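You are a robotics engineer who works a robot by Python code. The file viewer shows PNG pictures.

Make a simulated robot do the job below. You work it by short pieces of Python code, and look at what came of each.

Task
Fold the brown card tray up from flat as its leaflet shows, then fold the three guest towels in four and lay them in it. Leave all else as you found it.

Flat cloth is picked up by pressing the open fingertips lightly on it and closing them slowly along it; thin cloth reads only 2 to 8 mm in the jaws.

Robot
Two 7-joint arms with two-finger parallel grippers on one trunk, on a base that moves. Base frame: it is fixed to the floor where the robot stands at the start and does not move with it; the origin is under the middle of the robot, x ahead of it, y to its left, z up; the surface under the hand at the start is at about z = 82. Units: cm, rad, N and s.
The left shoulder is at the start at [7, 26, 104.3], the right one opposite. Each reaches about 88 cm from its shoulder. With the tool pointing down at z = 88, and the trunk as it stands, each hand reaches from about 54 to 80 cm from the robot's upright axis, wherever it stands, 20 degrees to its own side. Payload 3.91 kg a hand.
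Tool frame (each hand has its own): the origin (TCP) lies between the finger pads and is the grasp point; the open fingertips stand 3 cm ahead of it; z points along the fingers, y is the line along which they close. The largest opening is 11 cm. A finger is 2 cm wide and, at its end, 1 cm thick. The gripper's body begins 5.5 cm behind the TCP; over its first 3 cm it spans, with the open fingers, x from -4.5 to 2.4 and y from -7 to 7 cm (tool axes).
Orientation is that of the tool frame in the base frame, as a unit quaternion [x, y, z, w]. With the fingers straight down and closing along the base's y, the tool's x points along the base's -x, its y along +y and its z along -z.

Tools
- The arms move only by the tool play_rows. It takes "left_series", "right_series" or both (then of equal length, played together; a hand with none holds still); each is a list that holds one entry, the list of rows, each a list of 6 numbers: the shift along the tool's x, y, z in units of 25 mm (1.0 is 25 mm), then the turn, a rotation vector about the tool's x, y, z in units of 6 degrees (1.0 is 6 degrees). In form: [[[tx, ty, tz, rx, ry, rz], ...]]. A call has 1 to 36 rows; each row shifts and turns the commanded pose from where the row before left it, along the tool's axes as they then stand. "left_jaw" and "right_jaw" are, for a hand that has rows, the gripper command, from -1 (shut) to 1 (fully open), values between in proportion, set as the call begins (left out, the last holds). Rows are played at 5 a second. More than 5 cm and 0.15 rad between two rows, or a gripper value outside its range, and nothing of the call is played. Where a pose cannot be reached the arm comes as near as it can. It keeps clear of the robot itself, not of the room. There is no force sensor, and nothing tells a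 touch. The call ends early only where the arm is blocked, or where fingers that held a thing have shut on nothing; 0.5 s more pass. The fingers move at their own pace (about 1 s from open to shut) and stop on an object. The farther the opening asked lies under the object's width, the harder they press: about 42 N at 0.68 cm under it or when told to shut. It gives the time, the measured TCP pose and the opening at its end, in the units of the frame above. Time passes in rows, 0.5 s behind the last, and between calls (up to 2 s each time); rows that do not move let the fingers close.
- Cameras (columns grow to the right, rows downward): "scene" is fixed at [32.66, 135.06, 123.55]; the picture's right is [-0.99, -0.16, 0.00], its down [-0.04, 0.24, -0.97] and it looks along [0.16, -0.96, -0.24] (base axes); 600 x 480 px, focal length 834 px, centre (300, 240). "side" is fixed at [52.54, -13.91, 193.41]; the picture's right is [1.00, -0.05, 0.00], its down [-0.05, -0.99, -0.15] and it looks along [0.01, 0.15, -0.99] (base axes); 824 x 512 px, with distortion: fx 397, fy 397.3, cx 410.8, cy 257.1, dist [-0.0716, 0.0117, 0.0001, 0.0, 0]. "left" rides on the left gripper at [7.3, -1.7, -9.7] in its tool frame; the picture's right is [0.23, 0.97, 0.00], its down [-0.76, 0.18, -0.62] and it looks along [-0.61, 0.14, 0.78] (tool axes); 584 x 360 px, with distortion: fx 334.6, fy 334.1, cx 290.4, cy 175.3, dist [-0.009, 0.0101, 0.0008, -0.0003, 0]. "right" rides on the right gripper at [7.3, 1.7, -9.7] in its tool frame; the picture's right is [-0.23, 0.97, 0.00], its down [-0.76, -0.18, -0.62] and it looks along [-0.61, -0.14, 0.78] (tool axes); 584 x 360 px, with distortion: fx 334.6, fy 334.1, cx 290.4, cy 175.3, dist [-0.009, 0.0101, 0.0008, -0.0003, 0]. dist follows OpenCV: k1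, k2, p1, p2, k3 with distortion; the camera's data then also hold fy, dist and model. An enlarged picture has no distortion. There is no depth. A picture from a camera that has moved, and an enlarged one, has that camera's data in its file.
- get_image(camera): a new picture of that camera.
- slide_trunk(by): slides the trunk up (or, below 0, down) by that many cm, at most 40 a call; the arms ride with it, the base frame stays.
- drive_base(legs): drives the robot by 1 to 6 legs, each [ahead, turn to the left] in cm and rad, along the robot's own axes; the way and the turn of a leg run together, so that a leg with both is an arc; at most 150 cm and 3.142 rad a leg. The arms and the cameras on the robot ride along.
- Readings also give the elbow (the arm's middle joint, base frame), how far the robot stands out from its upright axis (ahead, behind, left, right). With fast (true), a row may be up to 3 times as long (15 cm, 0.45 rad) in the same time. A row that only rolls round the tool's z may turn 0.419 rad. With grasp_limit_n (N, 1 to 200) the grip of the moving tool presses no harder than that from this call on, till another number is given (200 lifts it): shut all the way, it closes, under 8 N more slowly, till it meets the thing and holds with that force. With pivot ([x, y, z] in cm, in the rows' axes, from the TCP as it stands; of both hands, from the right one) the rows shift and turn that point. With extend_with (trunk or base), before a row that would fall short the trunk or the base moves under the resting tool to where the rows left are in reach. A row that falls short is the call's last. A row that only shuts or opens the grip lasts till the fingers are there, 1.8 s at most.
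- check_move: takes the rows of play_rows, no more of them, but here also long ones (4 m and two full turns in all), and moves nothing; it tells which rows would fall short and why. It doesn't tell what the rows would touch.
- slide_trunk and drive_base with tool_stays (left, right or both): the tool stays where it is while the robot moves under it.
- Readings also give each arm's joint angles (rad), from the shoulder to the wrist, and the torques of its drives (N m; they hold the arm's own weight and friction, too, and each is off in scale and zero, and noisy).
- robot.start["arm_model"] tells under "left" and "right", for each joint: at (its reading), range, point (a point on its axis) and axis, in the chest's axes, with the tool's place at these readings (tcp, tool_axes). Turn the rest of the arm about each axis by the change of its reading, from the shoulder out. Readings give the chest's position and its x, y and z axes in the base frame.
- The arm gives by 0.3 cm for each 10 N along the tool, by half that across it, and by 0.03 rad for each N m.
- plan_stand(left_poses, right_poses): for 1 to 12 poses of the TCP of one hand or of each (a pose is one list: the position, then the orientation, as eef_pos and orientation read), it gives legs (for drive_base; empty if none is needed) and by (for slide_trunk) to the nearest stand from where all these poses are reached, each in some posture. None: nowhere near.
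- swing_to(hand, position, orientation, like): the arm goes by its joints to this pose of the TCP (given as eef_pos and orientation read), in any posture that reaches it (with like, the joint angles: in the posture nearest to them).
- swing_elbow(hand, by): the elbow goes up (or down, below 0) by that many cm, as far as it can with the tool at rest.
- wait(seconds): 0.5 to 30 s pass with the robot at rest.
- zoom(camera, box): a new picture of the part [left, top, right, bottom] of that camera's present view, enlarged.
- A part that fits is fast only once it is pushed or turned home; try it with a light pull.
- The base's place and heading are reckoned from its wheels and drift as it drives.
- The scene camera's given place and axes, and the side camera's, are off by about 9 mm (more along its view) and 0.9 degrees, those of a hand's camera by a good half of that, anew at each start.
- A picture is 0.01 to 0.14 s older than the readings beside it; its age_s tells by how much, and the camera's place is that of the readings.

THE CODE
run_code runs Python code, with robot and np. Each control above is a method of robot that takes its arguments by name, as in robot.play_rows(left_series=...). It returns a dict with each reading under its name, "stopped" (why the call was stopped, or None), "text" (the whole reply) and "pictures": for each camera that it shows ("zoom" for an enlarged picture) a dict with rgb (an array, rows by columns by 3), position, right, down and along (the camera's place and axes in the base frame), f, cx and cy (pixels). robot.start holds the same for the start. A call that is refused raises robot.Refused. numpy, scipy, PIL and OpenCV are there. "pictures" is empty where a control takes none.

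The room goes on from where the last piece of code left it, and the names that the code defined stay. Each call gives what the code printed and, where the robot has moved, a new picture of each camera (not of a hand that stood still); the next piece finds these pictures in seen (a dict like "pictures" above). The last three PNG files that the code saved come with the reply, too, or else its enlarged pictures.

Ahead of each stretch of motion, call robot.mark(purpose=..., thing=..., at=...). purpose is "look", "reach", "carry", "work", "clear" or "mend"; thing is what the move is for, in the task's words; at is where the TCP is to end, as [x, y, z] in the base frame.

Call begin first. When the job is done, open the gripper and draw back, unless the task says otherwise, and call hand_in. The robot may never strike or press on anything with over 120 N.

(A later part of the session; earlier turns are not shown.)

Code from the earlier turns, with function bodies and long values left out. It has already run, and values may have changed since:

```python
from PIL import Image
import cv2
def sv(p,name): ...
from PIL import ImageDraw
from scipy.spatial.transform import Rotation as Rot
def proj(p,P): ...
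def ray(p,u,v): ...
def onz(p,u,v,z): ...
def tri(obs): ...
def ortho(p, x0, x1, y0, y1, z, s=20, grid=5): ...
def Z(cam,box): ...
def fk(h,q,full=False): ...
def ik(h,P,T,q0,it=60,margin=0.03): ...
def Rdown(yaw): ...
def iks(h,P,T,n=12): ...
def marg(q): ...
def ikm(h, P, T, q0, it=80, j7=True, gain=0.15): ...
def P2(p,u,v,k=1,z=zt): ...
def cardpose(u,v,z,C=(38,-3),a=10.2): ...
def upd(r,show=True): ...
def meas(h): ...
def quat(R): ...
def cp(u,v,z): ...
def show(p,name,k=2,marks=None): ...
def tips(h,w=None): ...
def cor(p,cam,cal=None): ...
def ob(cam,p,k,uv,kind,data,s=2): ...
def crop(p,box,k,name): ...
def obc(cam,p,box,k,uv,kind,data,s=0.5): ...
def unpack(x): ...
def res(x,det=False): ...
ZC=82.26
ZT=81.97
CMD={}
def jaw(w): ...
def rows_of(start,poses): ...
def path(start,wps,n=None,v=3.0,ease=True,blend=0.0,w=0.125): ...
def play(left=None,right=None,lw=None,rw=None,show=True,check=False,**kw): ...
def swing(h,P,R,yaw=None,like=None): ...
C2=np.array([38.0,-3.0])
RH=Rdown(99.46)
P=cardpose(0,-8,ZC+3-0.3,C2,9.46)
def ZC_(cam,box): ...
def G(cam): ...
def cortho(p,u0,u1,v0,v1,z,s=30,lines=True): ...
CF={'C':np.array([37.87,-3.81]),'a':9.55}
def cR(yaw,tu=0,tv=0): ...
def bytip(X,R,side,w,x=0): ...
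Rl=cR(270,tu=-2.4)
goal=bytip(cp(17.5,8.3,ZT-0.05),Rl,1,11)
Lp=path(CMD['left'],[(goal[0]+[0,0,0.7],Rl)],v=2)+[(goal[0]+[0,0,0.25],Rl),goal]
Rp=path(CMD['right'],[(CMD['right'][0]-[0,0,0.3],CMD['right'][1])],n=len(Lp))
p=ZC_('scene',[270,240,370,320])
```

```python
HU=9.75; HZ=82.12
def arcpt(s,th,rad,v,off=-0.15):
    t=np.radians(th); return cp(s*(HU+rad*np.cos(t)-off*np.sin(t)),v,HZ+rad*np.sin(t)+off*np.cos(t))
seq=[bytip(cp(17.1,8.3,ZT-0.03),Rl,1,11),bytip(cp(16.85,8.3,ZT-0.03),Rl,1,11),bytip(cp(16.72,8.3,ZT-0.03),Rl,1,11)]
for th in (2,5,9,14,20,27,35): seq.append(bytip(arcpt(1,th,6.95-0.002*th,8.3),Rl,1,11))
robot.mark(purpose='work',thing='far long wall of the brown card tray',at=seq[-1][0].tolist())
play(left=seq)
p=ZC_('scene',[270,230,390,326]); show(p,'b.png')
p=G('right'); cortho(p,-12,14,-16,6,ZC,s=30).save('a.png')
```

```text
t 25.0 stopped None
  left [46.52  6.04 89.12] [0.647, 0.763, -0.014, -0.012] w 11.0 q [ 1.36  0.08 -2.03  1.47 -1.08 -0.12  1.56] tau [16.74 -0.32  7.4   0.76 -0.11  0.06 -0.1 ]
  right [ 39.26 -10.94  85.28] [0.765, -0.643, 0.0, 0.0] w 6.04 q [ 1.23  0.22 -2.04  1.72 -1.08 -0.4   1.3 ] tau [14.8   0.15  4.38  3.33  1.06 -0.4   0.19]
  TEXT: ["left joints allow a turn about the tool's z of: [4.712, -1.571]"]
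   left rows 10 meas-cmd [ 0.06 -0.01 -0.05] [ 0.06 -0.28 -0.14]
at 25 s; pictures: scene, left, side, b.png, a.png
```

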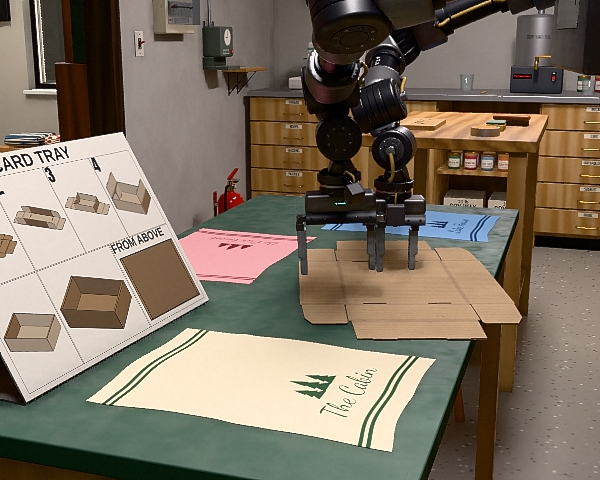

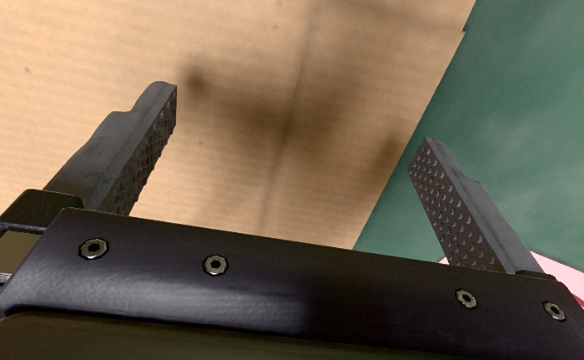

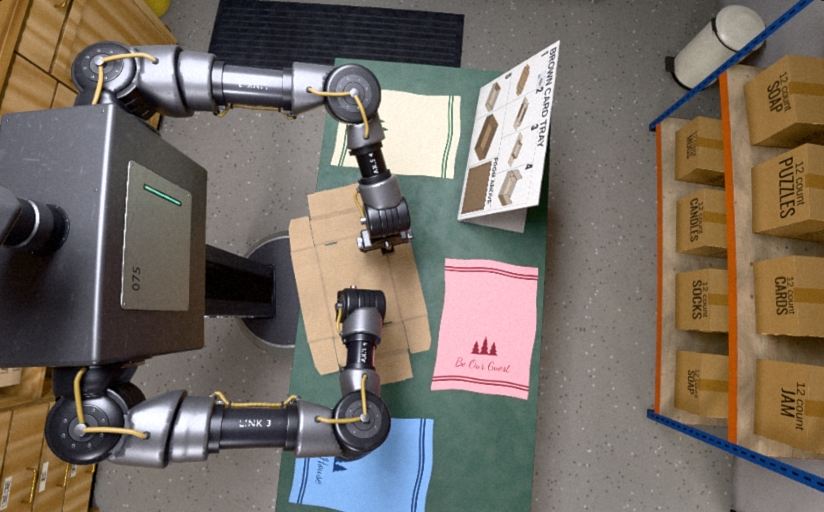

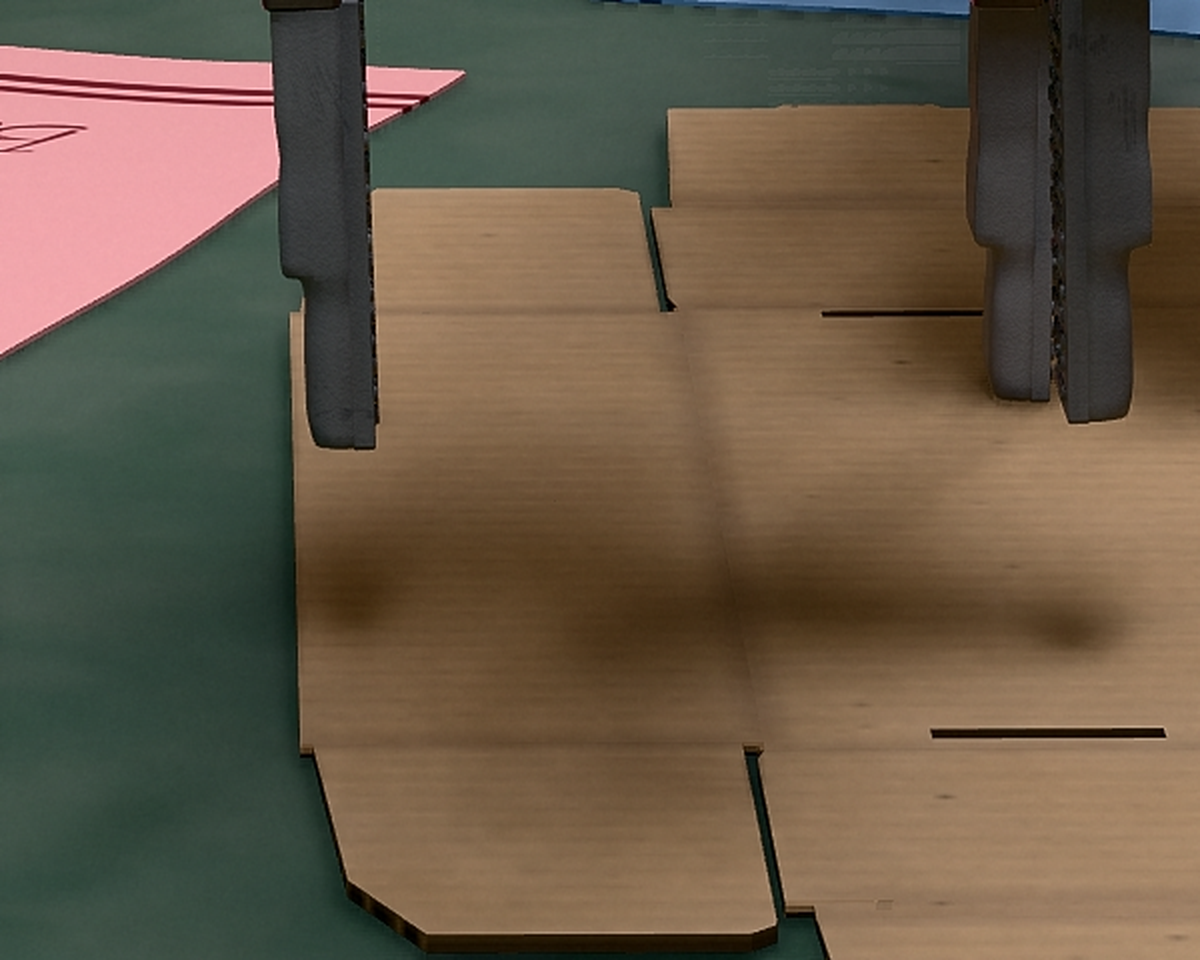

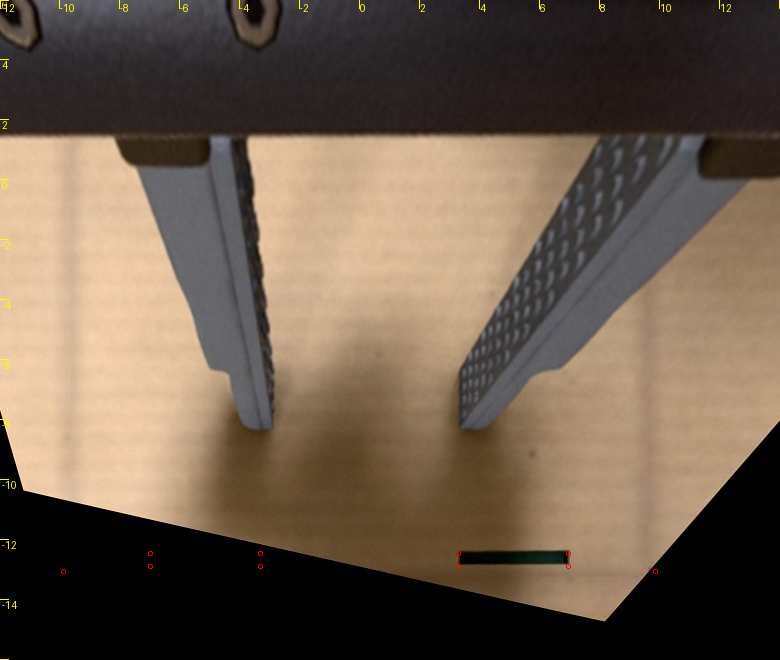

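```python
p=G('left'); cortho(p,2,22,-2,18,ZC,s=50).save('a.png')
p=ZC_('side',[280,170,440,400]); cortho(p,-20,20,-31,31,ZC,s=18).save('b.png')
p=ZC_('scene',[290,280,390,345]); show(p,'c.png',marks=[cp(16.93,13.07,ZC),cp(15.19,22.25,ZC),cp(6.96,12.47,ZC),cp(3.29,12.47,ZC),cp(9.07,28.47,ZC)])
```

```text
at 25 s; pictures: a.png, b.png, c.png
```

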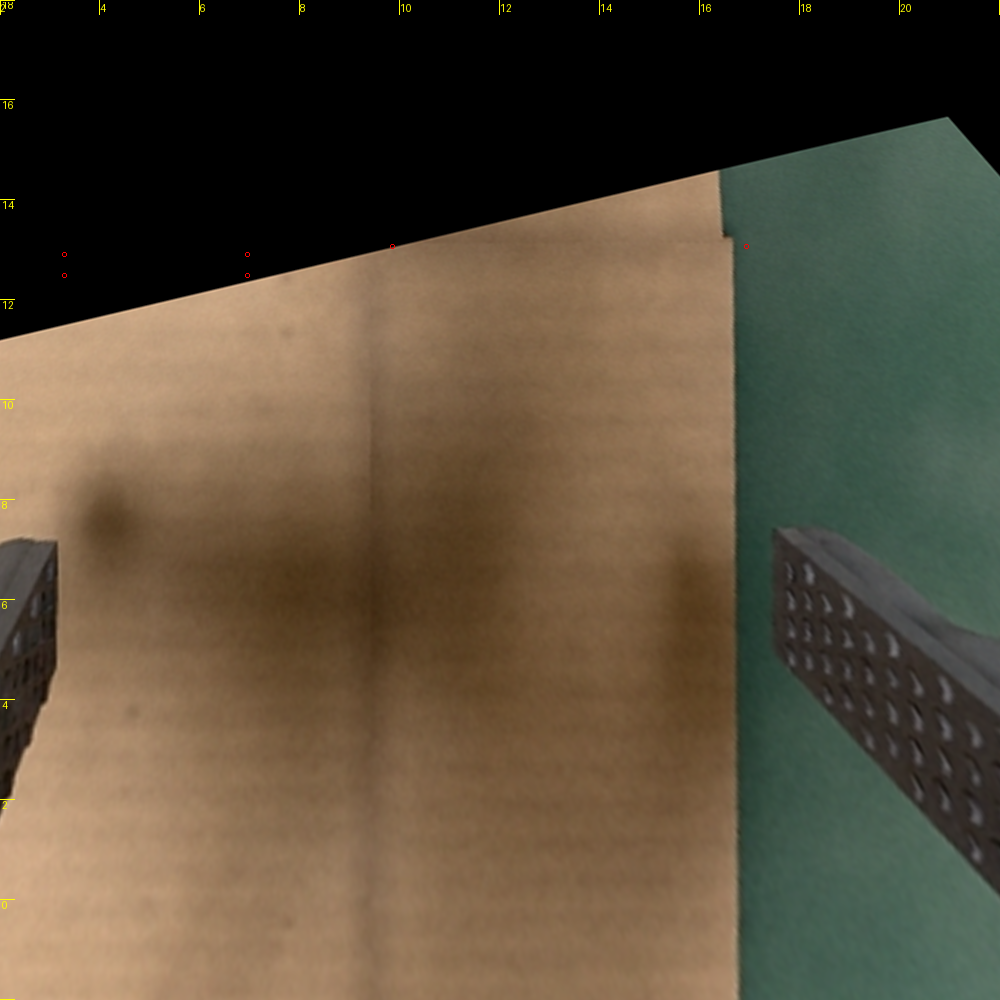

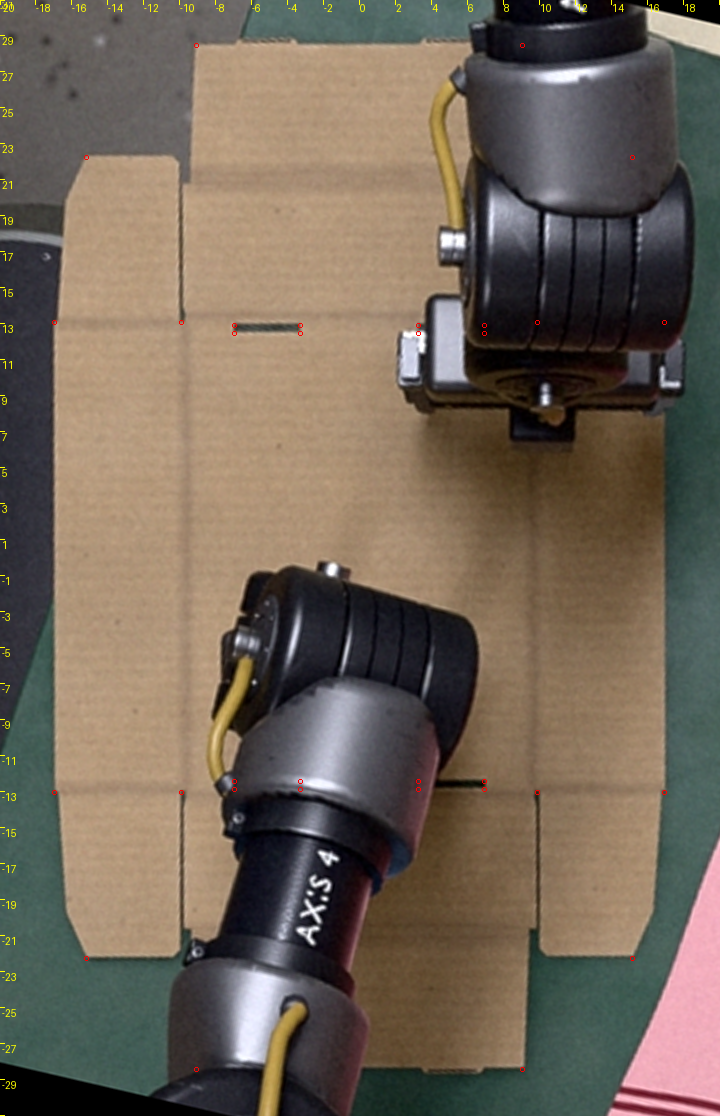

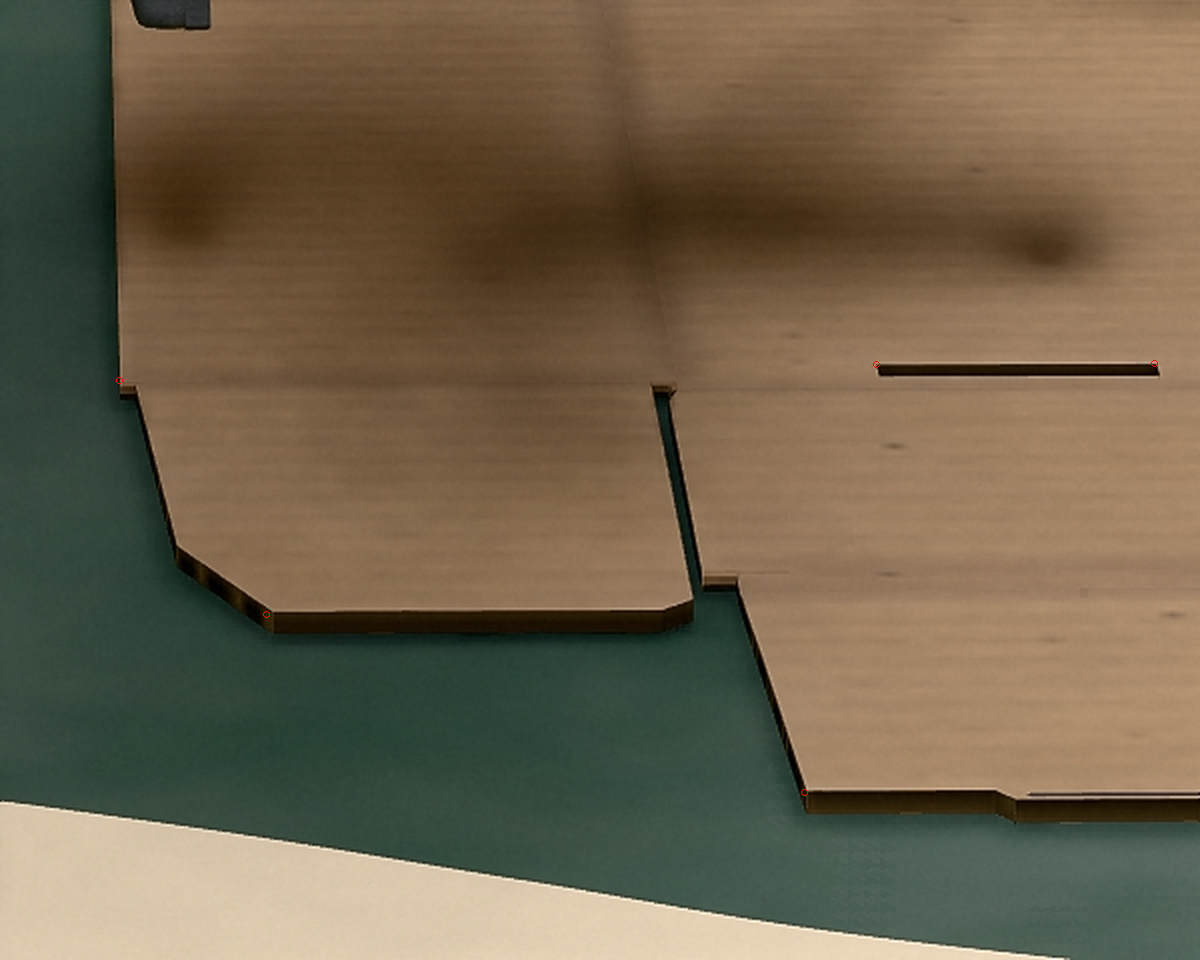

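```python
CF={'C':np.array([37.80,-3.80]),'a':10.0}
Rl=cR(270,tu=-2.4); V0=3.8
goal=bytip(cp(17.4,V0,ZT-0.08),Rl,1,11)
robot.mark(purpose='mend',thing='far long wall of the brown card tray',at=goal[0].tolist())
Lp=path(CMD['left'],[(goal[0]+[0.2,0,1.2],Rl)],v=1.8)+[(goal[0]+[0,0,0.35],Rl),goal,goal]
Rp=path(CMD['right'],[(CMD['right'][0]-[0,0,0.4],CMD['right'][1])],n=len(Lp))
play(left=Lp,right=Rp)
p=G('left'); cortho(p,4,24,-4,12,ZC,s=50).save('a.png')
```

```text
t 26.7 stopped None
  left [48.89  2.03 85.22] [0.643, 0.765, -0.012, -0.011] w 11.0 q [ 1.27 -0.07 -2.06  1.15 -1.03 -0.05  1.44] tau [15.54 -0.96  5.49  0.68  0.05  0.11  0.01]
  right [ 39.26 -10.93  85.27] [0.765, -0.643, 0.0, 0.0] w 6.04 q [ 1.23  0.22 -2.03  1.72 -1.08 -0.4   1.3 ] tau [11.37 -0.14  2.68  1.97  1.43 -0.41  0.13]
  TEXT: ["left joints allow a turn about the tool's z of: [4.712, -1.92]", "right joints allow a turn about the tool's z of: [1.745, -4.538]"]
   left rows 8 meas-cmd [-0.1 -0.   0.1] [ 0.17 -0.51 -0.1 ]
   right rows 8 meas-cmd [-0.05 -0.04  1.01] [0.   0.   0.44]
at 27 s; pictures: scene, left, side, a.png
```

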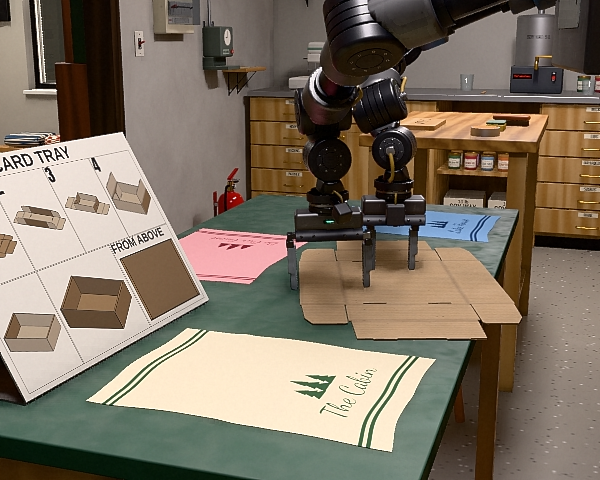

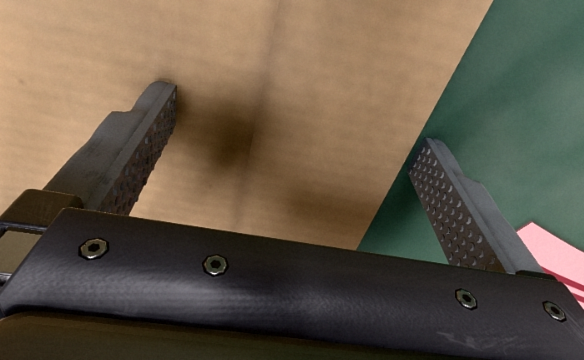

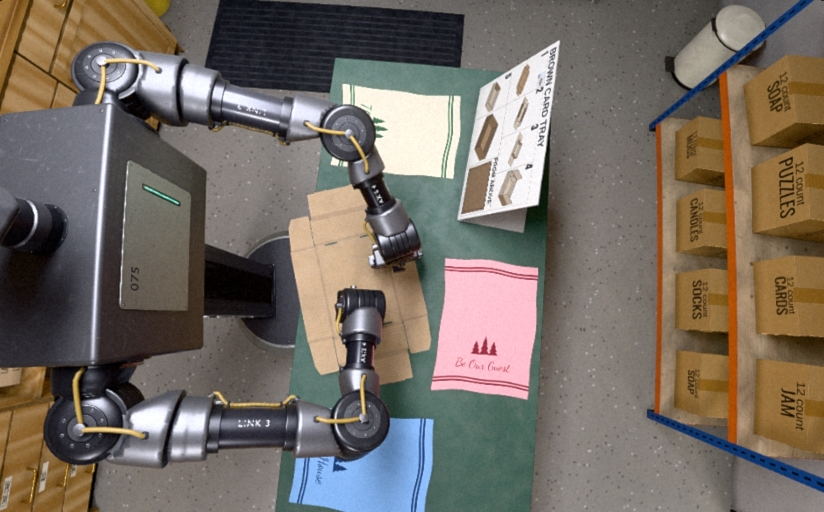

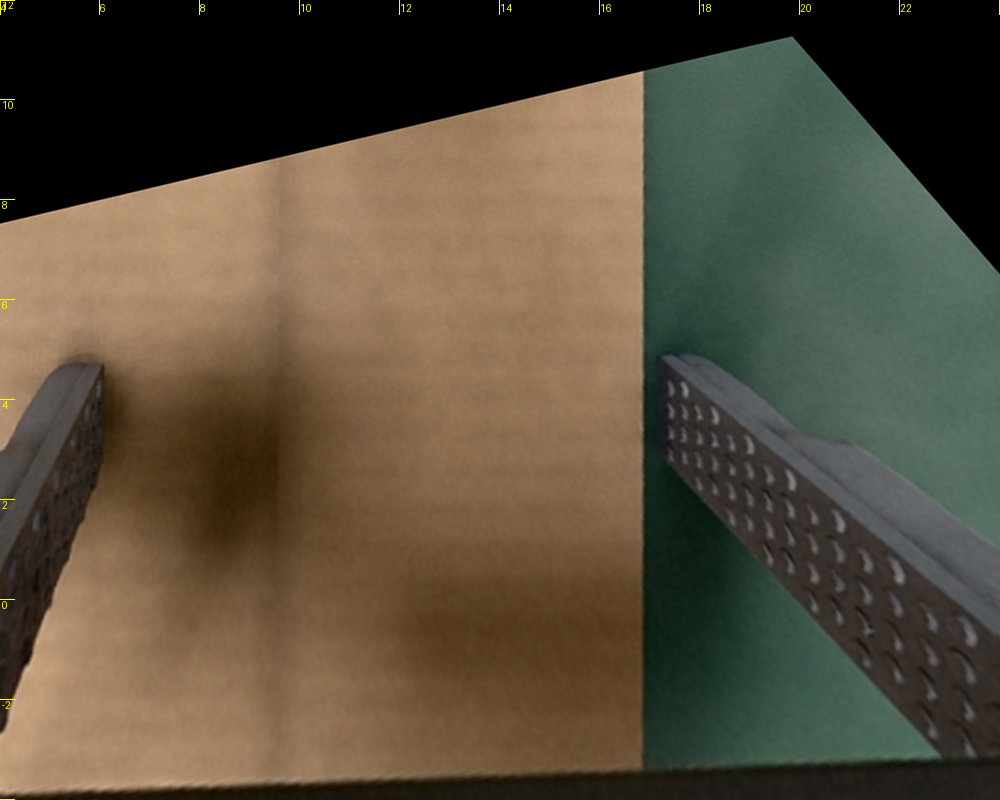

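```python
seq=[bytip(cp(16.95,V0,ZT-0.06),Rl,1,11),bytip(cp(16.6,V0,ZT-0.04),Rl,1,11)]
for th,c in ((1.5,.48),(4,.58),(8,.68)): seq.append(bytip(arcpt(1,th,7.15-c,V0),Rl,1,11))
robot.mark(purpose='work',thing='far long wall of the brown card tray',at=seq[-1][0].tolist())
play(left=seq)
p=ZC_('scene',[270,240,370,320]); show(p,'b.png')
p=G('left'); cortho(p,4,24,-4,12,ZC,s=50).save('a.png')
```

```text
t 28.1 stopped None
  left [48.26  2.07 86.05] [0.641, 0.767, -0.008, -0.009] w 11.0 q [ 1.31 -0.06 -2.07  1.23 -1.03 -0.07  1.51] tau [13.43 -3.64  8.07  5.02 -0.3   2.24 -0.05]
  right [ 39.21 -10.89  85.27] [0.767, -0.642, -0.001, 0.001] w 6.01 q [ 1.24  0.23 -2.03  1.73 -1.08 -0.4   1.3 ] tau [12.52  0.82  2.91 -0.29  1.78 -1.63  0.14]
  TEXT: ["left joints allow a turn about the tool's z of: [4.712, -1.745]"]
   left rows 5 meas-cmd [ 0.48  0.25 -0.05] [ 0.38 -0.98  0.22]
at 28 s; pictures: scene, left, side, b.png, a.png
```

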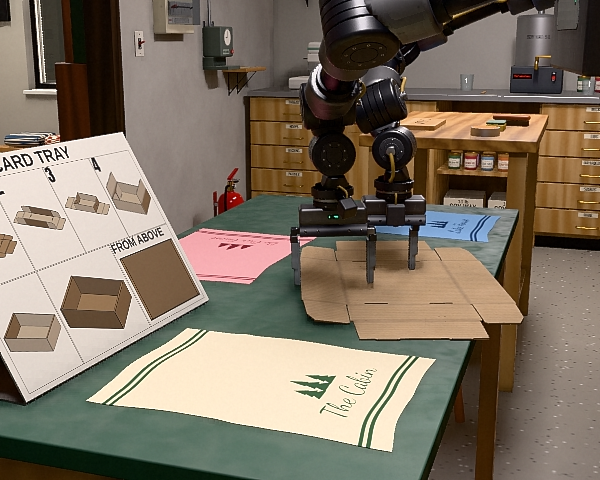

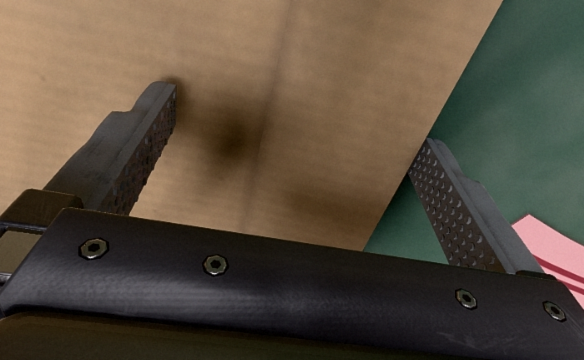

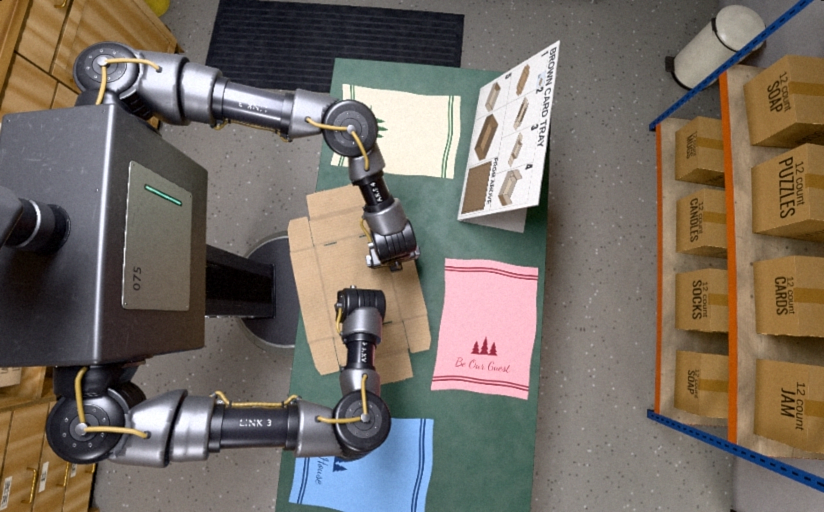

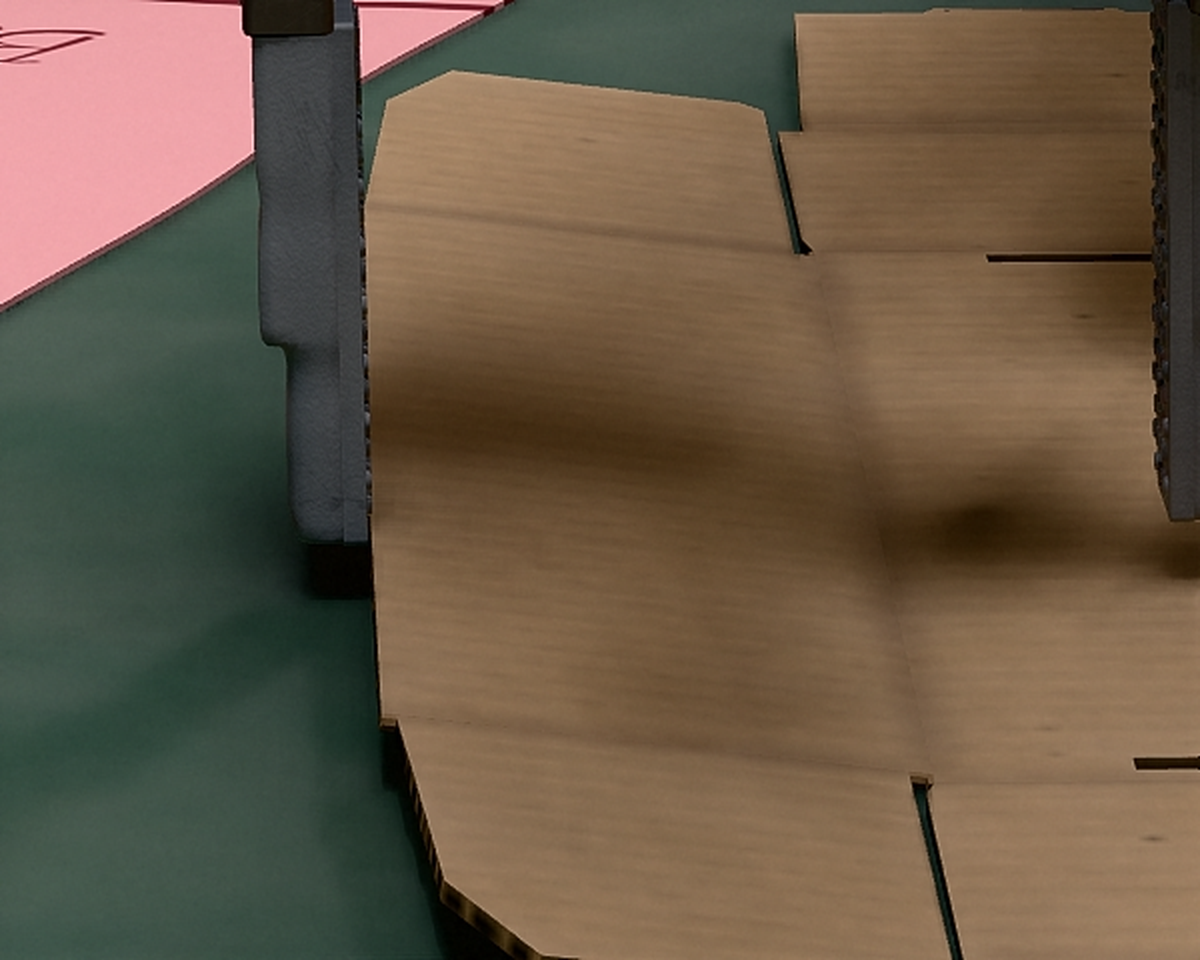

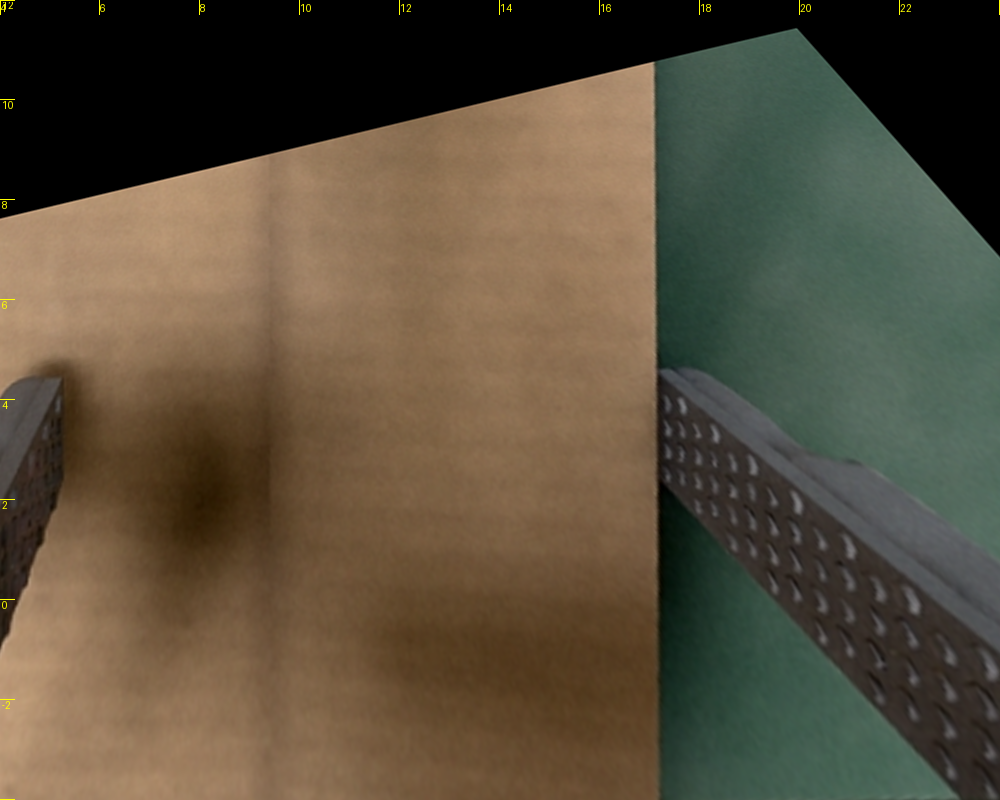

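```python
seq=[bytip(arcpt(1,th,7.15-c,V0,off=o),Rl,1,11) for th,c,o in ((13,.74,-.15),(20,.8,-.15),(28,.85,-.12),(36,.88,-.1),(42,.9,-.1),(45,.9,-.1))]
play(left=seq)
p=ZC_('scene',[275,235,375,315]); show(p,'b.png')
```

```text
t 29.5 stopped None
  left [46.48  1.8  89.87] [0.639, 0.769, -0.002, -0.005] w 11.0 q [ 1.36 -0.03 -2.01  1.41 -1.11 -0.12  1.63] tau [10.17 -4.02  7.93  5.57  0.85  2.82 -0.14]
  right [ 39.18 -10.87  85.27] [0.768, -0.641, -0.001, 0.001] w 6.01 q [ 1.24  0.23 -2.03  1.73 -1.08 -0.4   1.3 ] tau [13.48  1.17  3.36  0.25  1.62 -1.42  0.32]
  TEXT: ["left joints allow a turn about the tool's z of: [4.887, -1.571]"]
   left rows 6 meas-cmd [0.6  0.32 0.17] [ 0.62 -1.78  0.54]
at 30 s; pictures: scene, left, side, b.png
```

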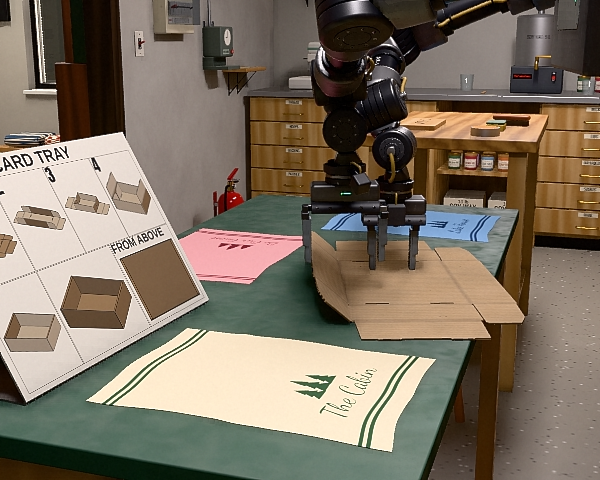

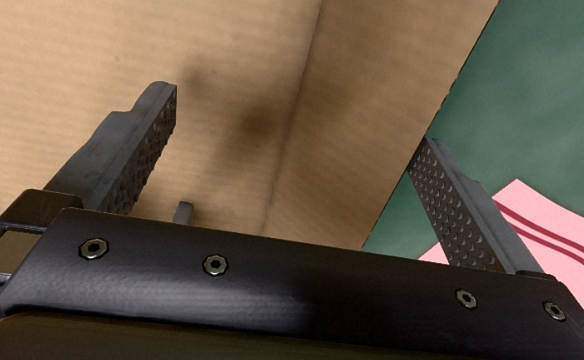

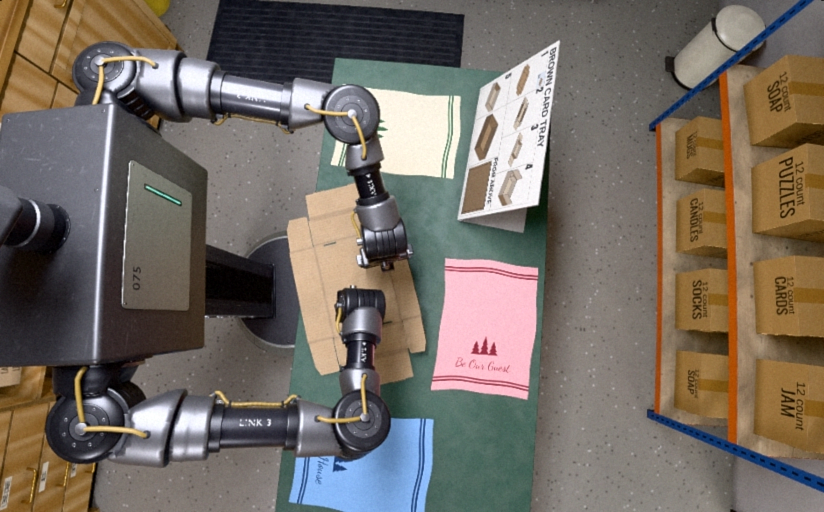

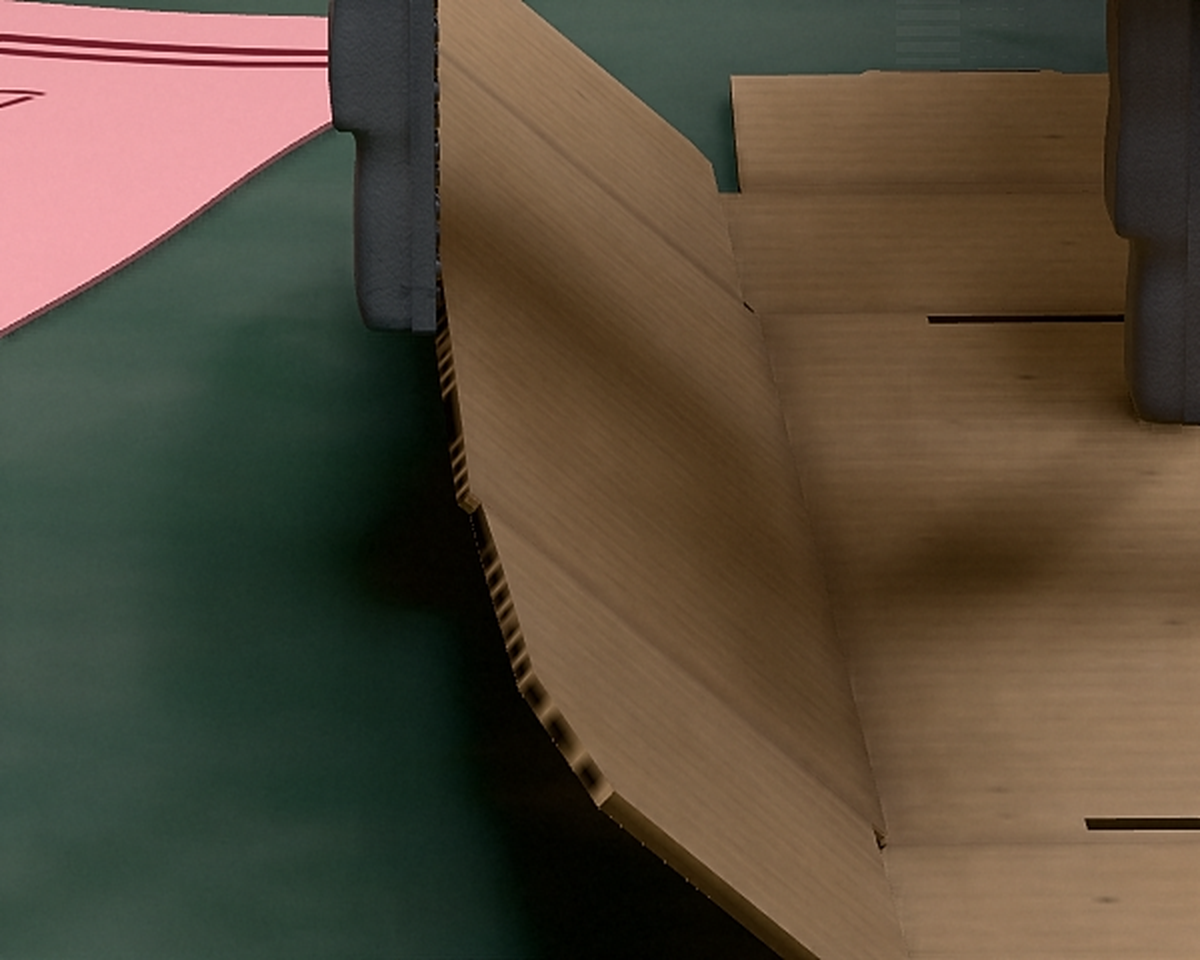

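```python
full=[bytip(arcpt(1,th,7.15-.7,V0,off=-.1),Rl,1,11) for th in (60,75,90,105,120,130)]
play(left=full,check=True)
seq=[bytip(arcpt(1,th,7.15-c,V0,off=o),Rl,1,11) for th,c,o in ((50,.88,-.1),(58,.82,-.1),(66,.75,-.1),(73,.68,-.1),(78,.62,-.1))]
play(left=seq)
p=ZC_('scene',[285,220,385,300]); show(p,'b.png')
p=ZC_('side',[320,210,440,330]); show(p,'a.png',k=1)
```

```text
every row is in reach
t 30.9 stopped None
  left [43.22  1.18 92.07] [0.639, 0.769, -0.001, -0.004] w 11.0 q [ 1.39 -0.02 -1.98  1.56 -1.17 -0.17  1.77] tau [10.86 -3.59  7.72  4.21  1.49  1.9  -0.23]
  right [ 39.18 -10.86  85.27] [0.768, -0.641, 0.0, 0.0] w 6.01 q [ 1.24  0.23 -2.03  1.73 -1.08 -0.4   1.3 ] tau [12.9   0.77  3.29  1.24  1.5  -1.12  0.39]
  TEXT: ["left joints allow a turn about the tool's z of: [3.491, -1.396]"]
   left rows 5 meas-cmd [0.33 0.22 0.36] [ 0.63 -1.94  0.54]
at 31 s; pictures: scene, left, side, b.png, a.png
```

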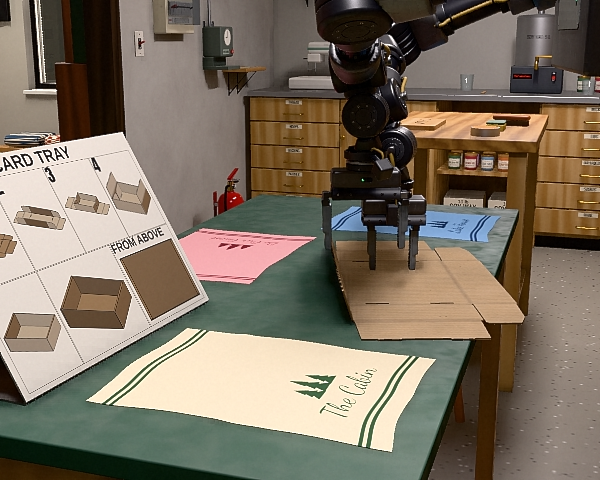

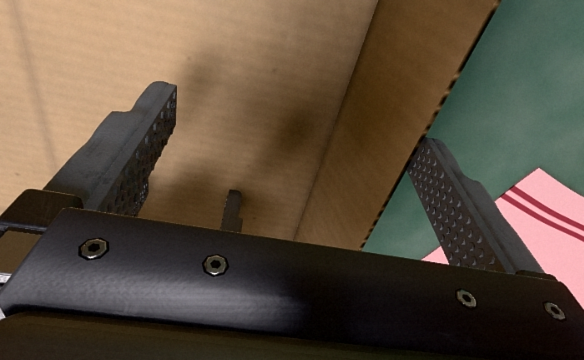

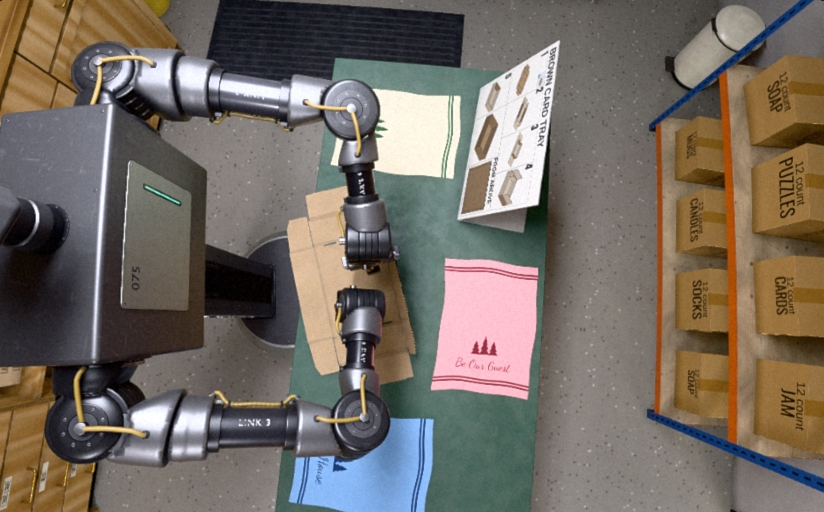

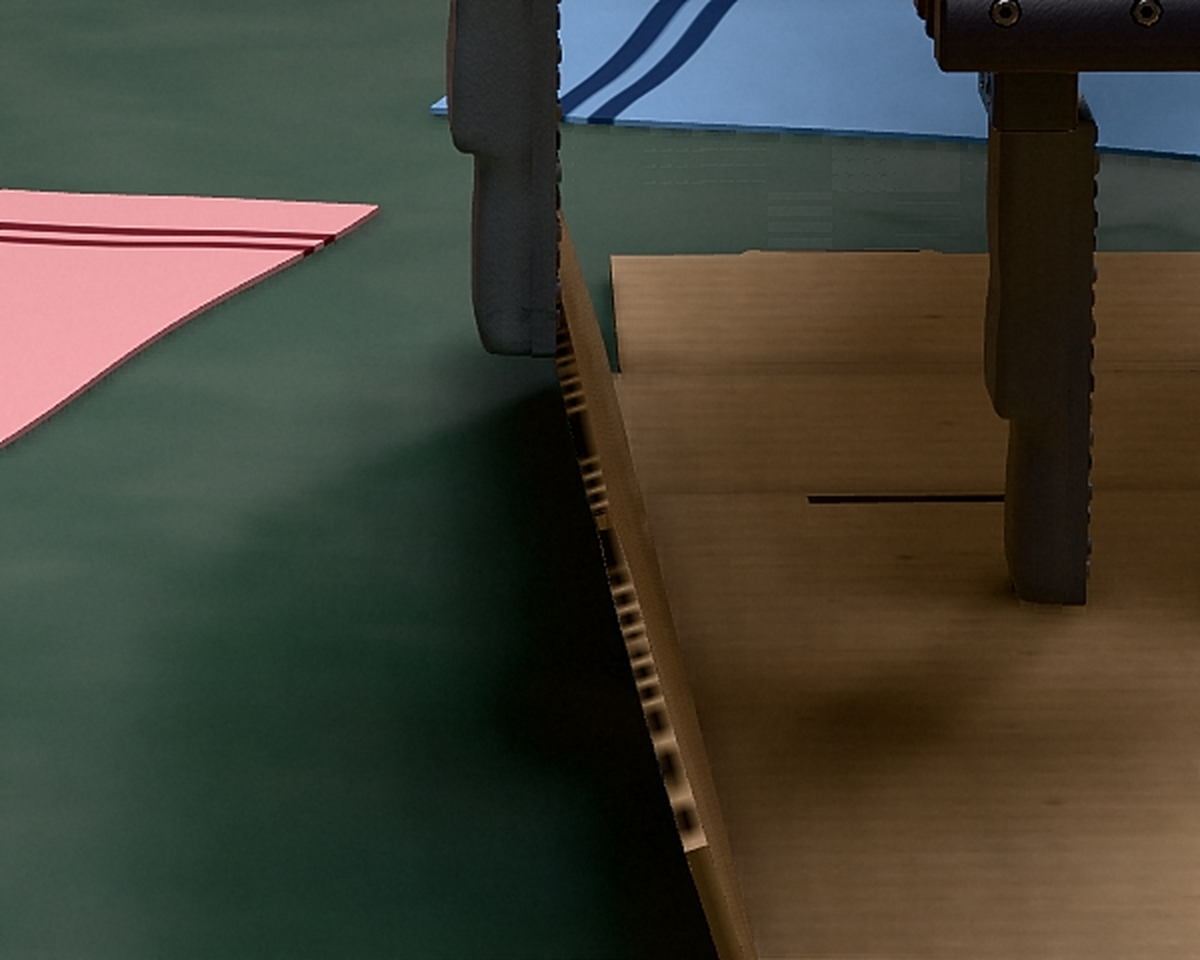

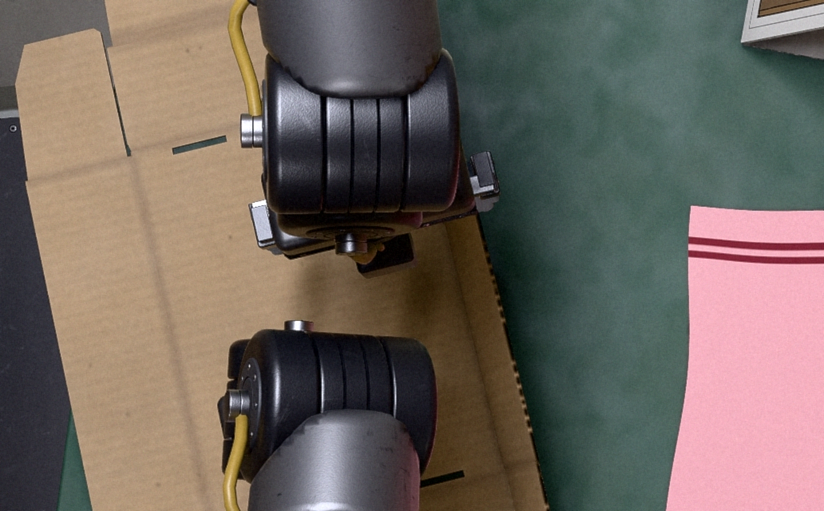

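```python
seq=[bytip(arcpt(1,th,7.15-c,V0,off=o),Rl,1,11) for th,c,o in ((84,.62,-.1),(93,.64,-.1),(102,.66,-.1),(111,.68,-.1),(118,.7,-.1),(122,.7,-.1))]
play(left=seq)
p=ZC_('scene',[300,220,420,330]); show(p,'b.png')
```

```text
t 32.5 stopped None
  left [37.9   0.22 91.67] [0.64, 0.768, -0.001, -0.001] w 10.91 q [ 1.36 -0.05 -1.99  1.7  -1.19 -0.26  1.93] tau [11.07  0.47  4.34 -1.06  1.1  -0.58 -0.36]
  right [ 39.17 -10.86  85.27] [0.768, -0.641, 0.001, 0.001] w 6.01 q [ 1.23  0.22 -2.04  1.72 -1.08 -0.4   1.29] tau [11.32 -0.02  2.69  2.6   1.21 -0.05  0.34]
  TEXT: ["left joints allow a turn about the tool's z of: [2.967, -1.222]"]
   left rows 6 meas-cmd [-0.27  0.1   0.8 ] [ 0.41 -2.2   0.39]
at 32 s; pictures: scene, left, side, b.png
```

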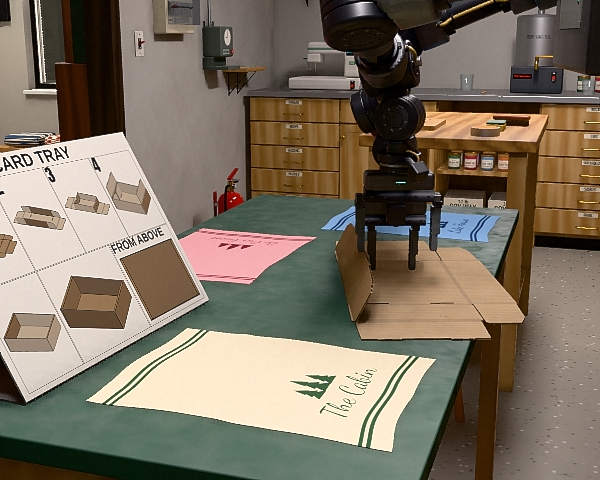

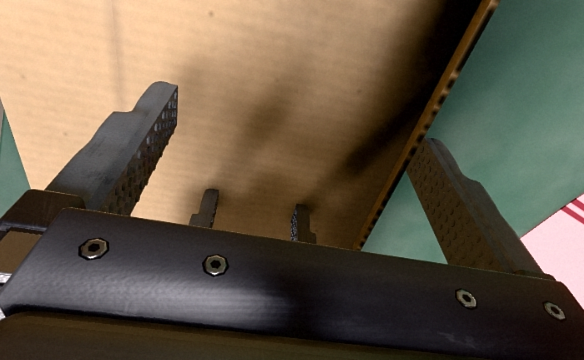

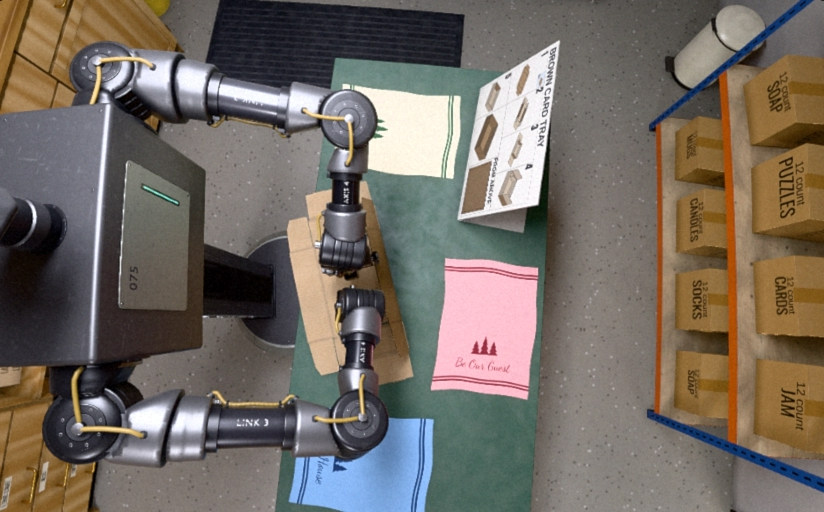

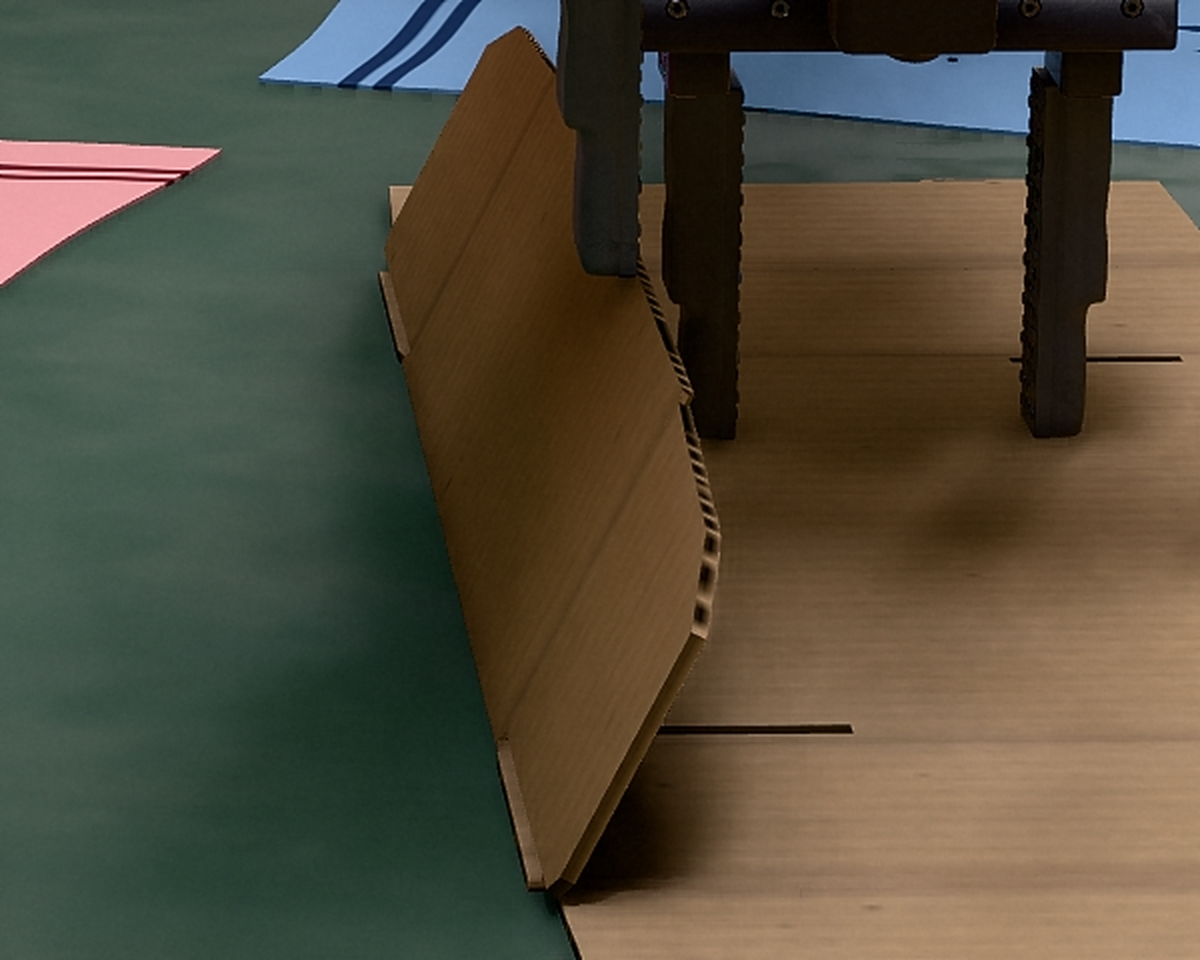

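```python
def wallang(p,uv,s,k=2,v=13.07):
    # angle of a long wall from the picture point of its top corner at v
    d=ray(p,(uv[0]+.5)/k-.5,(uv[1]+.5)/k-.5); best=[]
    for th in np.arange(0,160,.5):
        X=arcpt(s,th,7.18,v,off=0); best.append((np.linalg.norm(np.cross(X-p['position'],d)),th))
    return min(best)
CF={'C':np.array([37.70,-3.80]),'a':10.6}
print(wallang(p,(688,398),1))
goal=bytip(cp(7.4,V0+0.6,90.3),Rl,1,11)
robot.mark(purpose='clear',thing='far long wall of the brown card tray',at=goal[0].tolist())
play(left=path(CMD['left'],[goal],n=4))
p=ZC_('scene',[300,220,420,330]); show(p,'b.png',marks=[cp(6.96,12.47,ZC),cp(3.29,12.47,ZC),cp(3.29,-12.47,ZC)]+[arcpt(1,t,7.18,13.07,0) for t in (70,80,90,100,110)])
```

```text
(np.float64(0.07671317332601504), np.float64(117.0))
t 33.7 stopped None
  left [38.81  0.95 93.51] [0.643, 0.765, -0.014, -0.013] w 11.0 q [ 1.39 -0.02 -1.96  1.73 -1.21 -0.2   1.91] tau [15.79 -0.02  8.09  1.8  -0.08  0.05 -0.02]
  right [ 39.18 -10.87  85.27] [0.767, -0.641, -0.001, -0.001] w 6.01 q [ 1.23  0.22 -2.03  1.72 -1.08 -0.4   1.3 ] tau [12.68  1.39  2.72  0.73  1.23 -1.07  0.29]
  TEXT: ["left joints allow a turn about the tool's z of: [2.967, -1.047]"]
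   left rows 4 meas-cmd [-0.07 -0.   -0.02] [ 0.14 -0.19 -0.1 ]
at 34 s; pictures: scene, left, side, b.png
```

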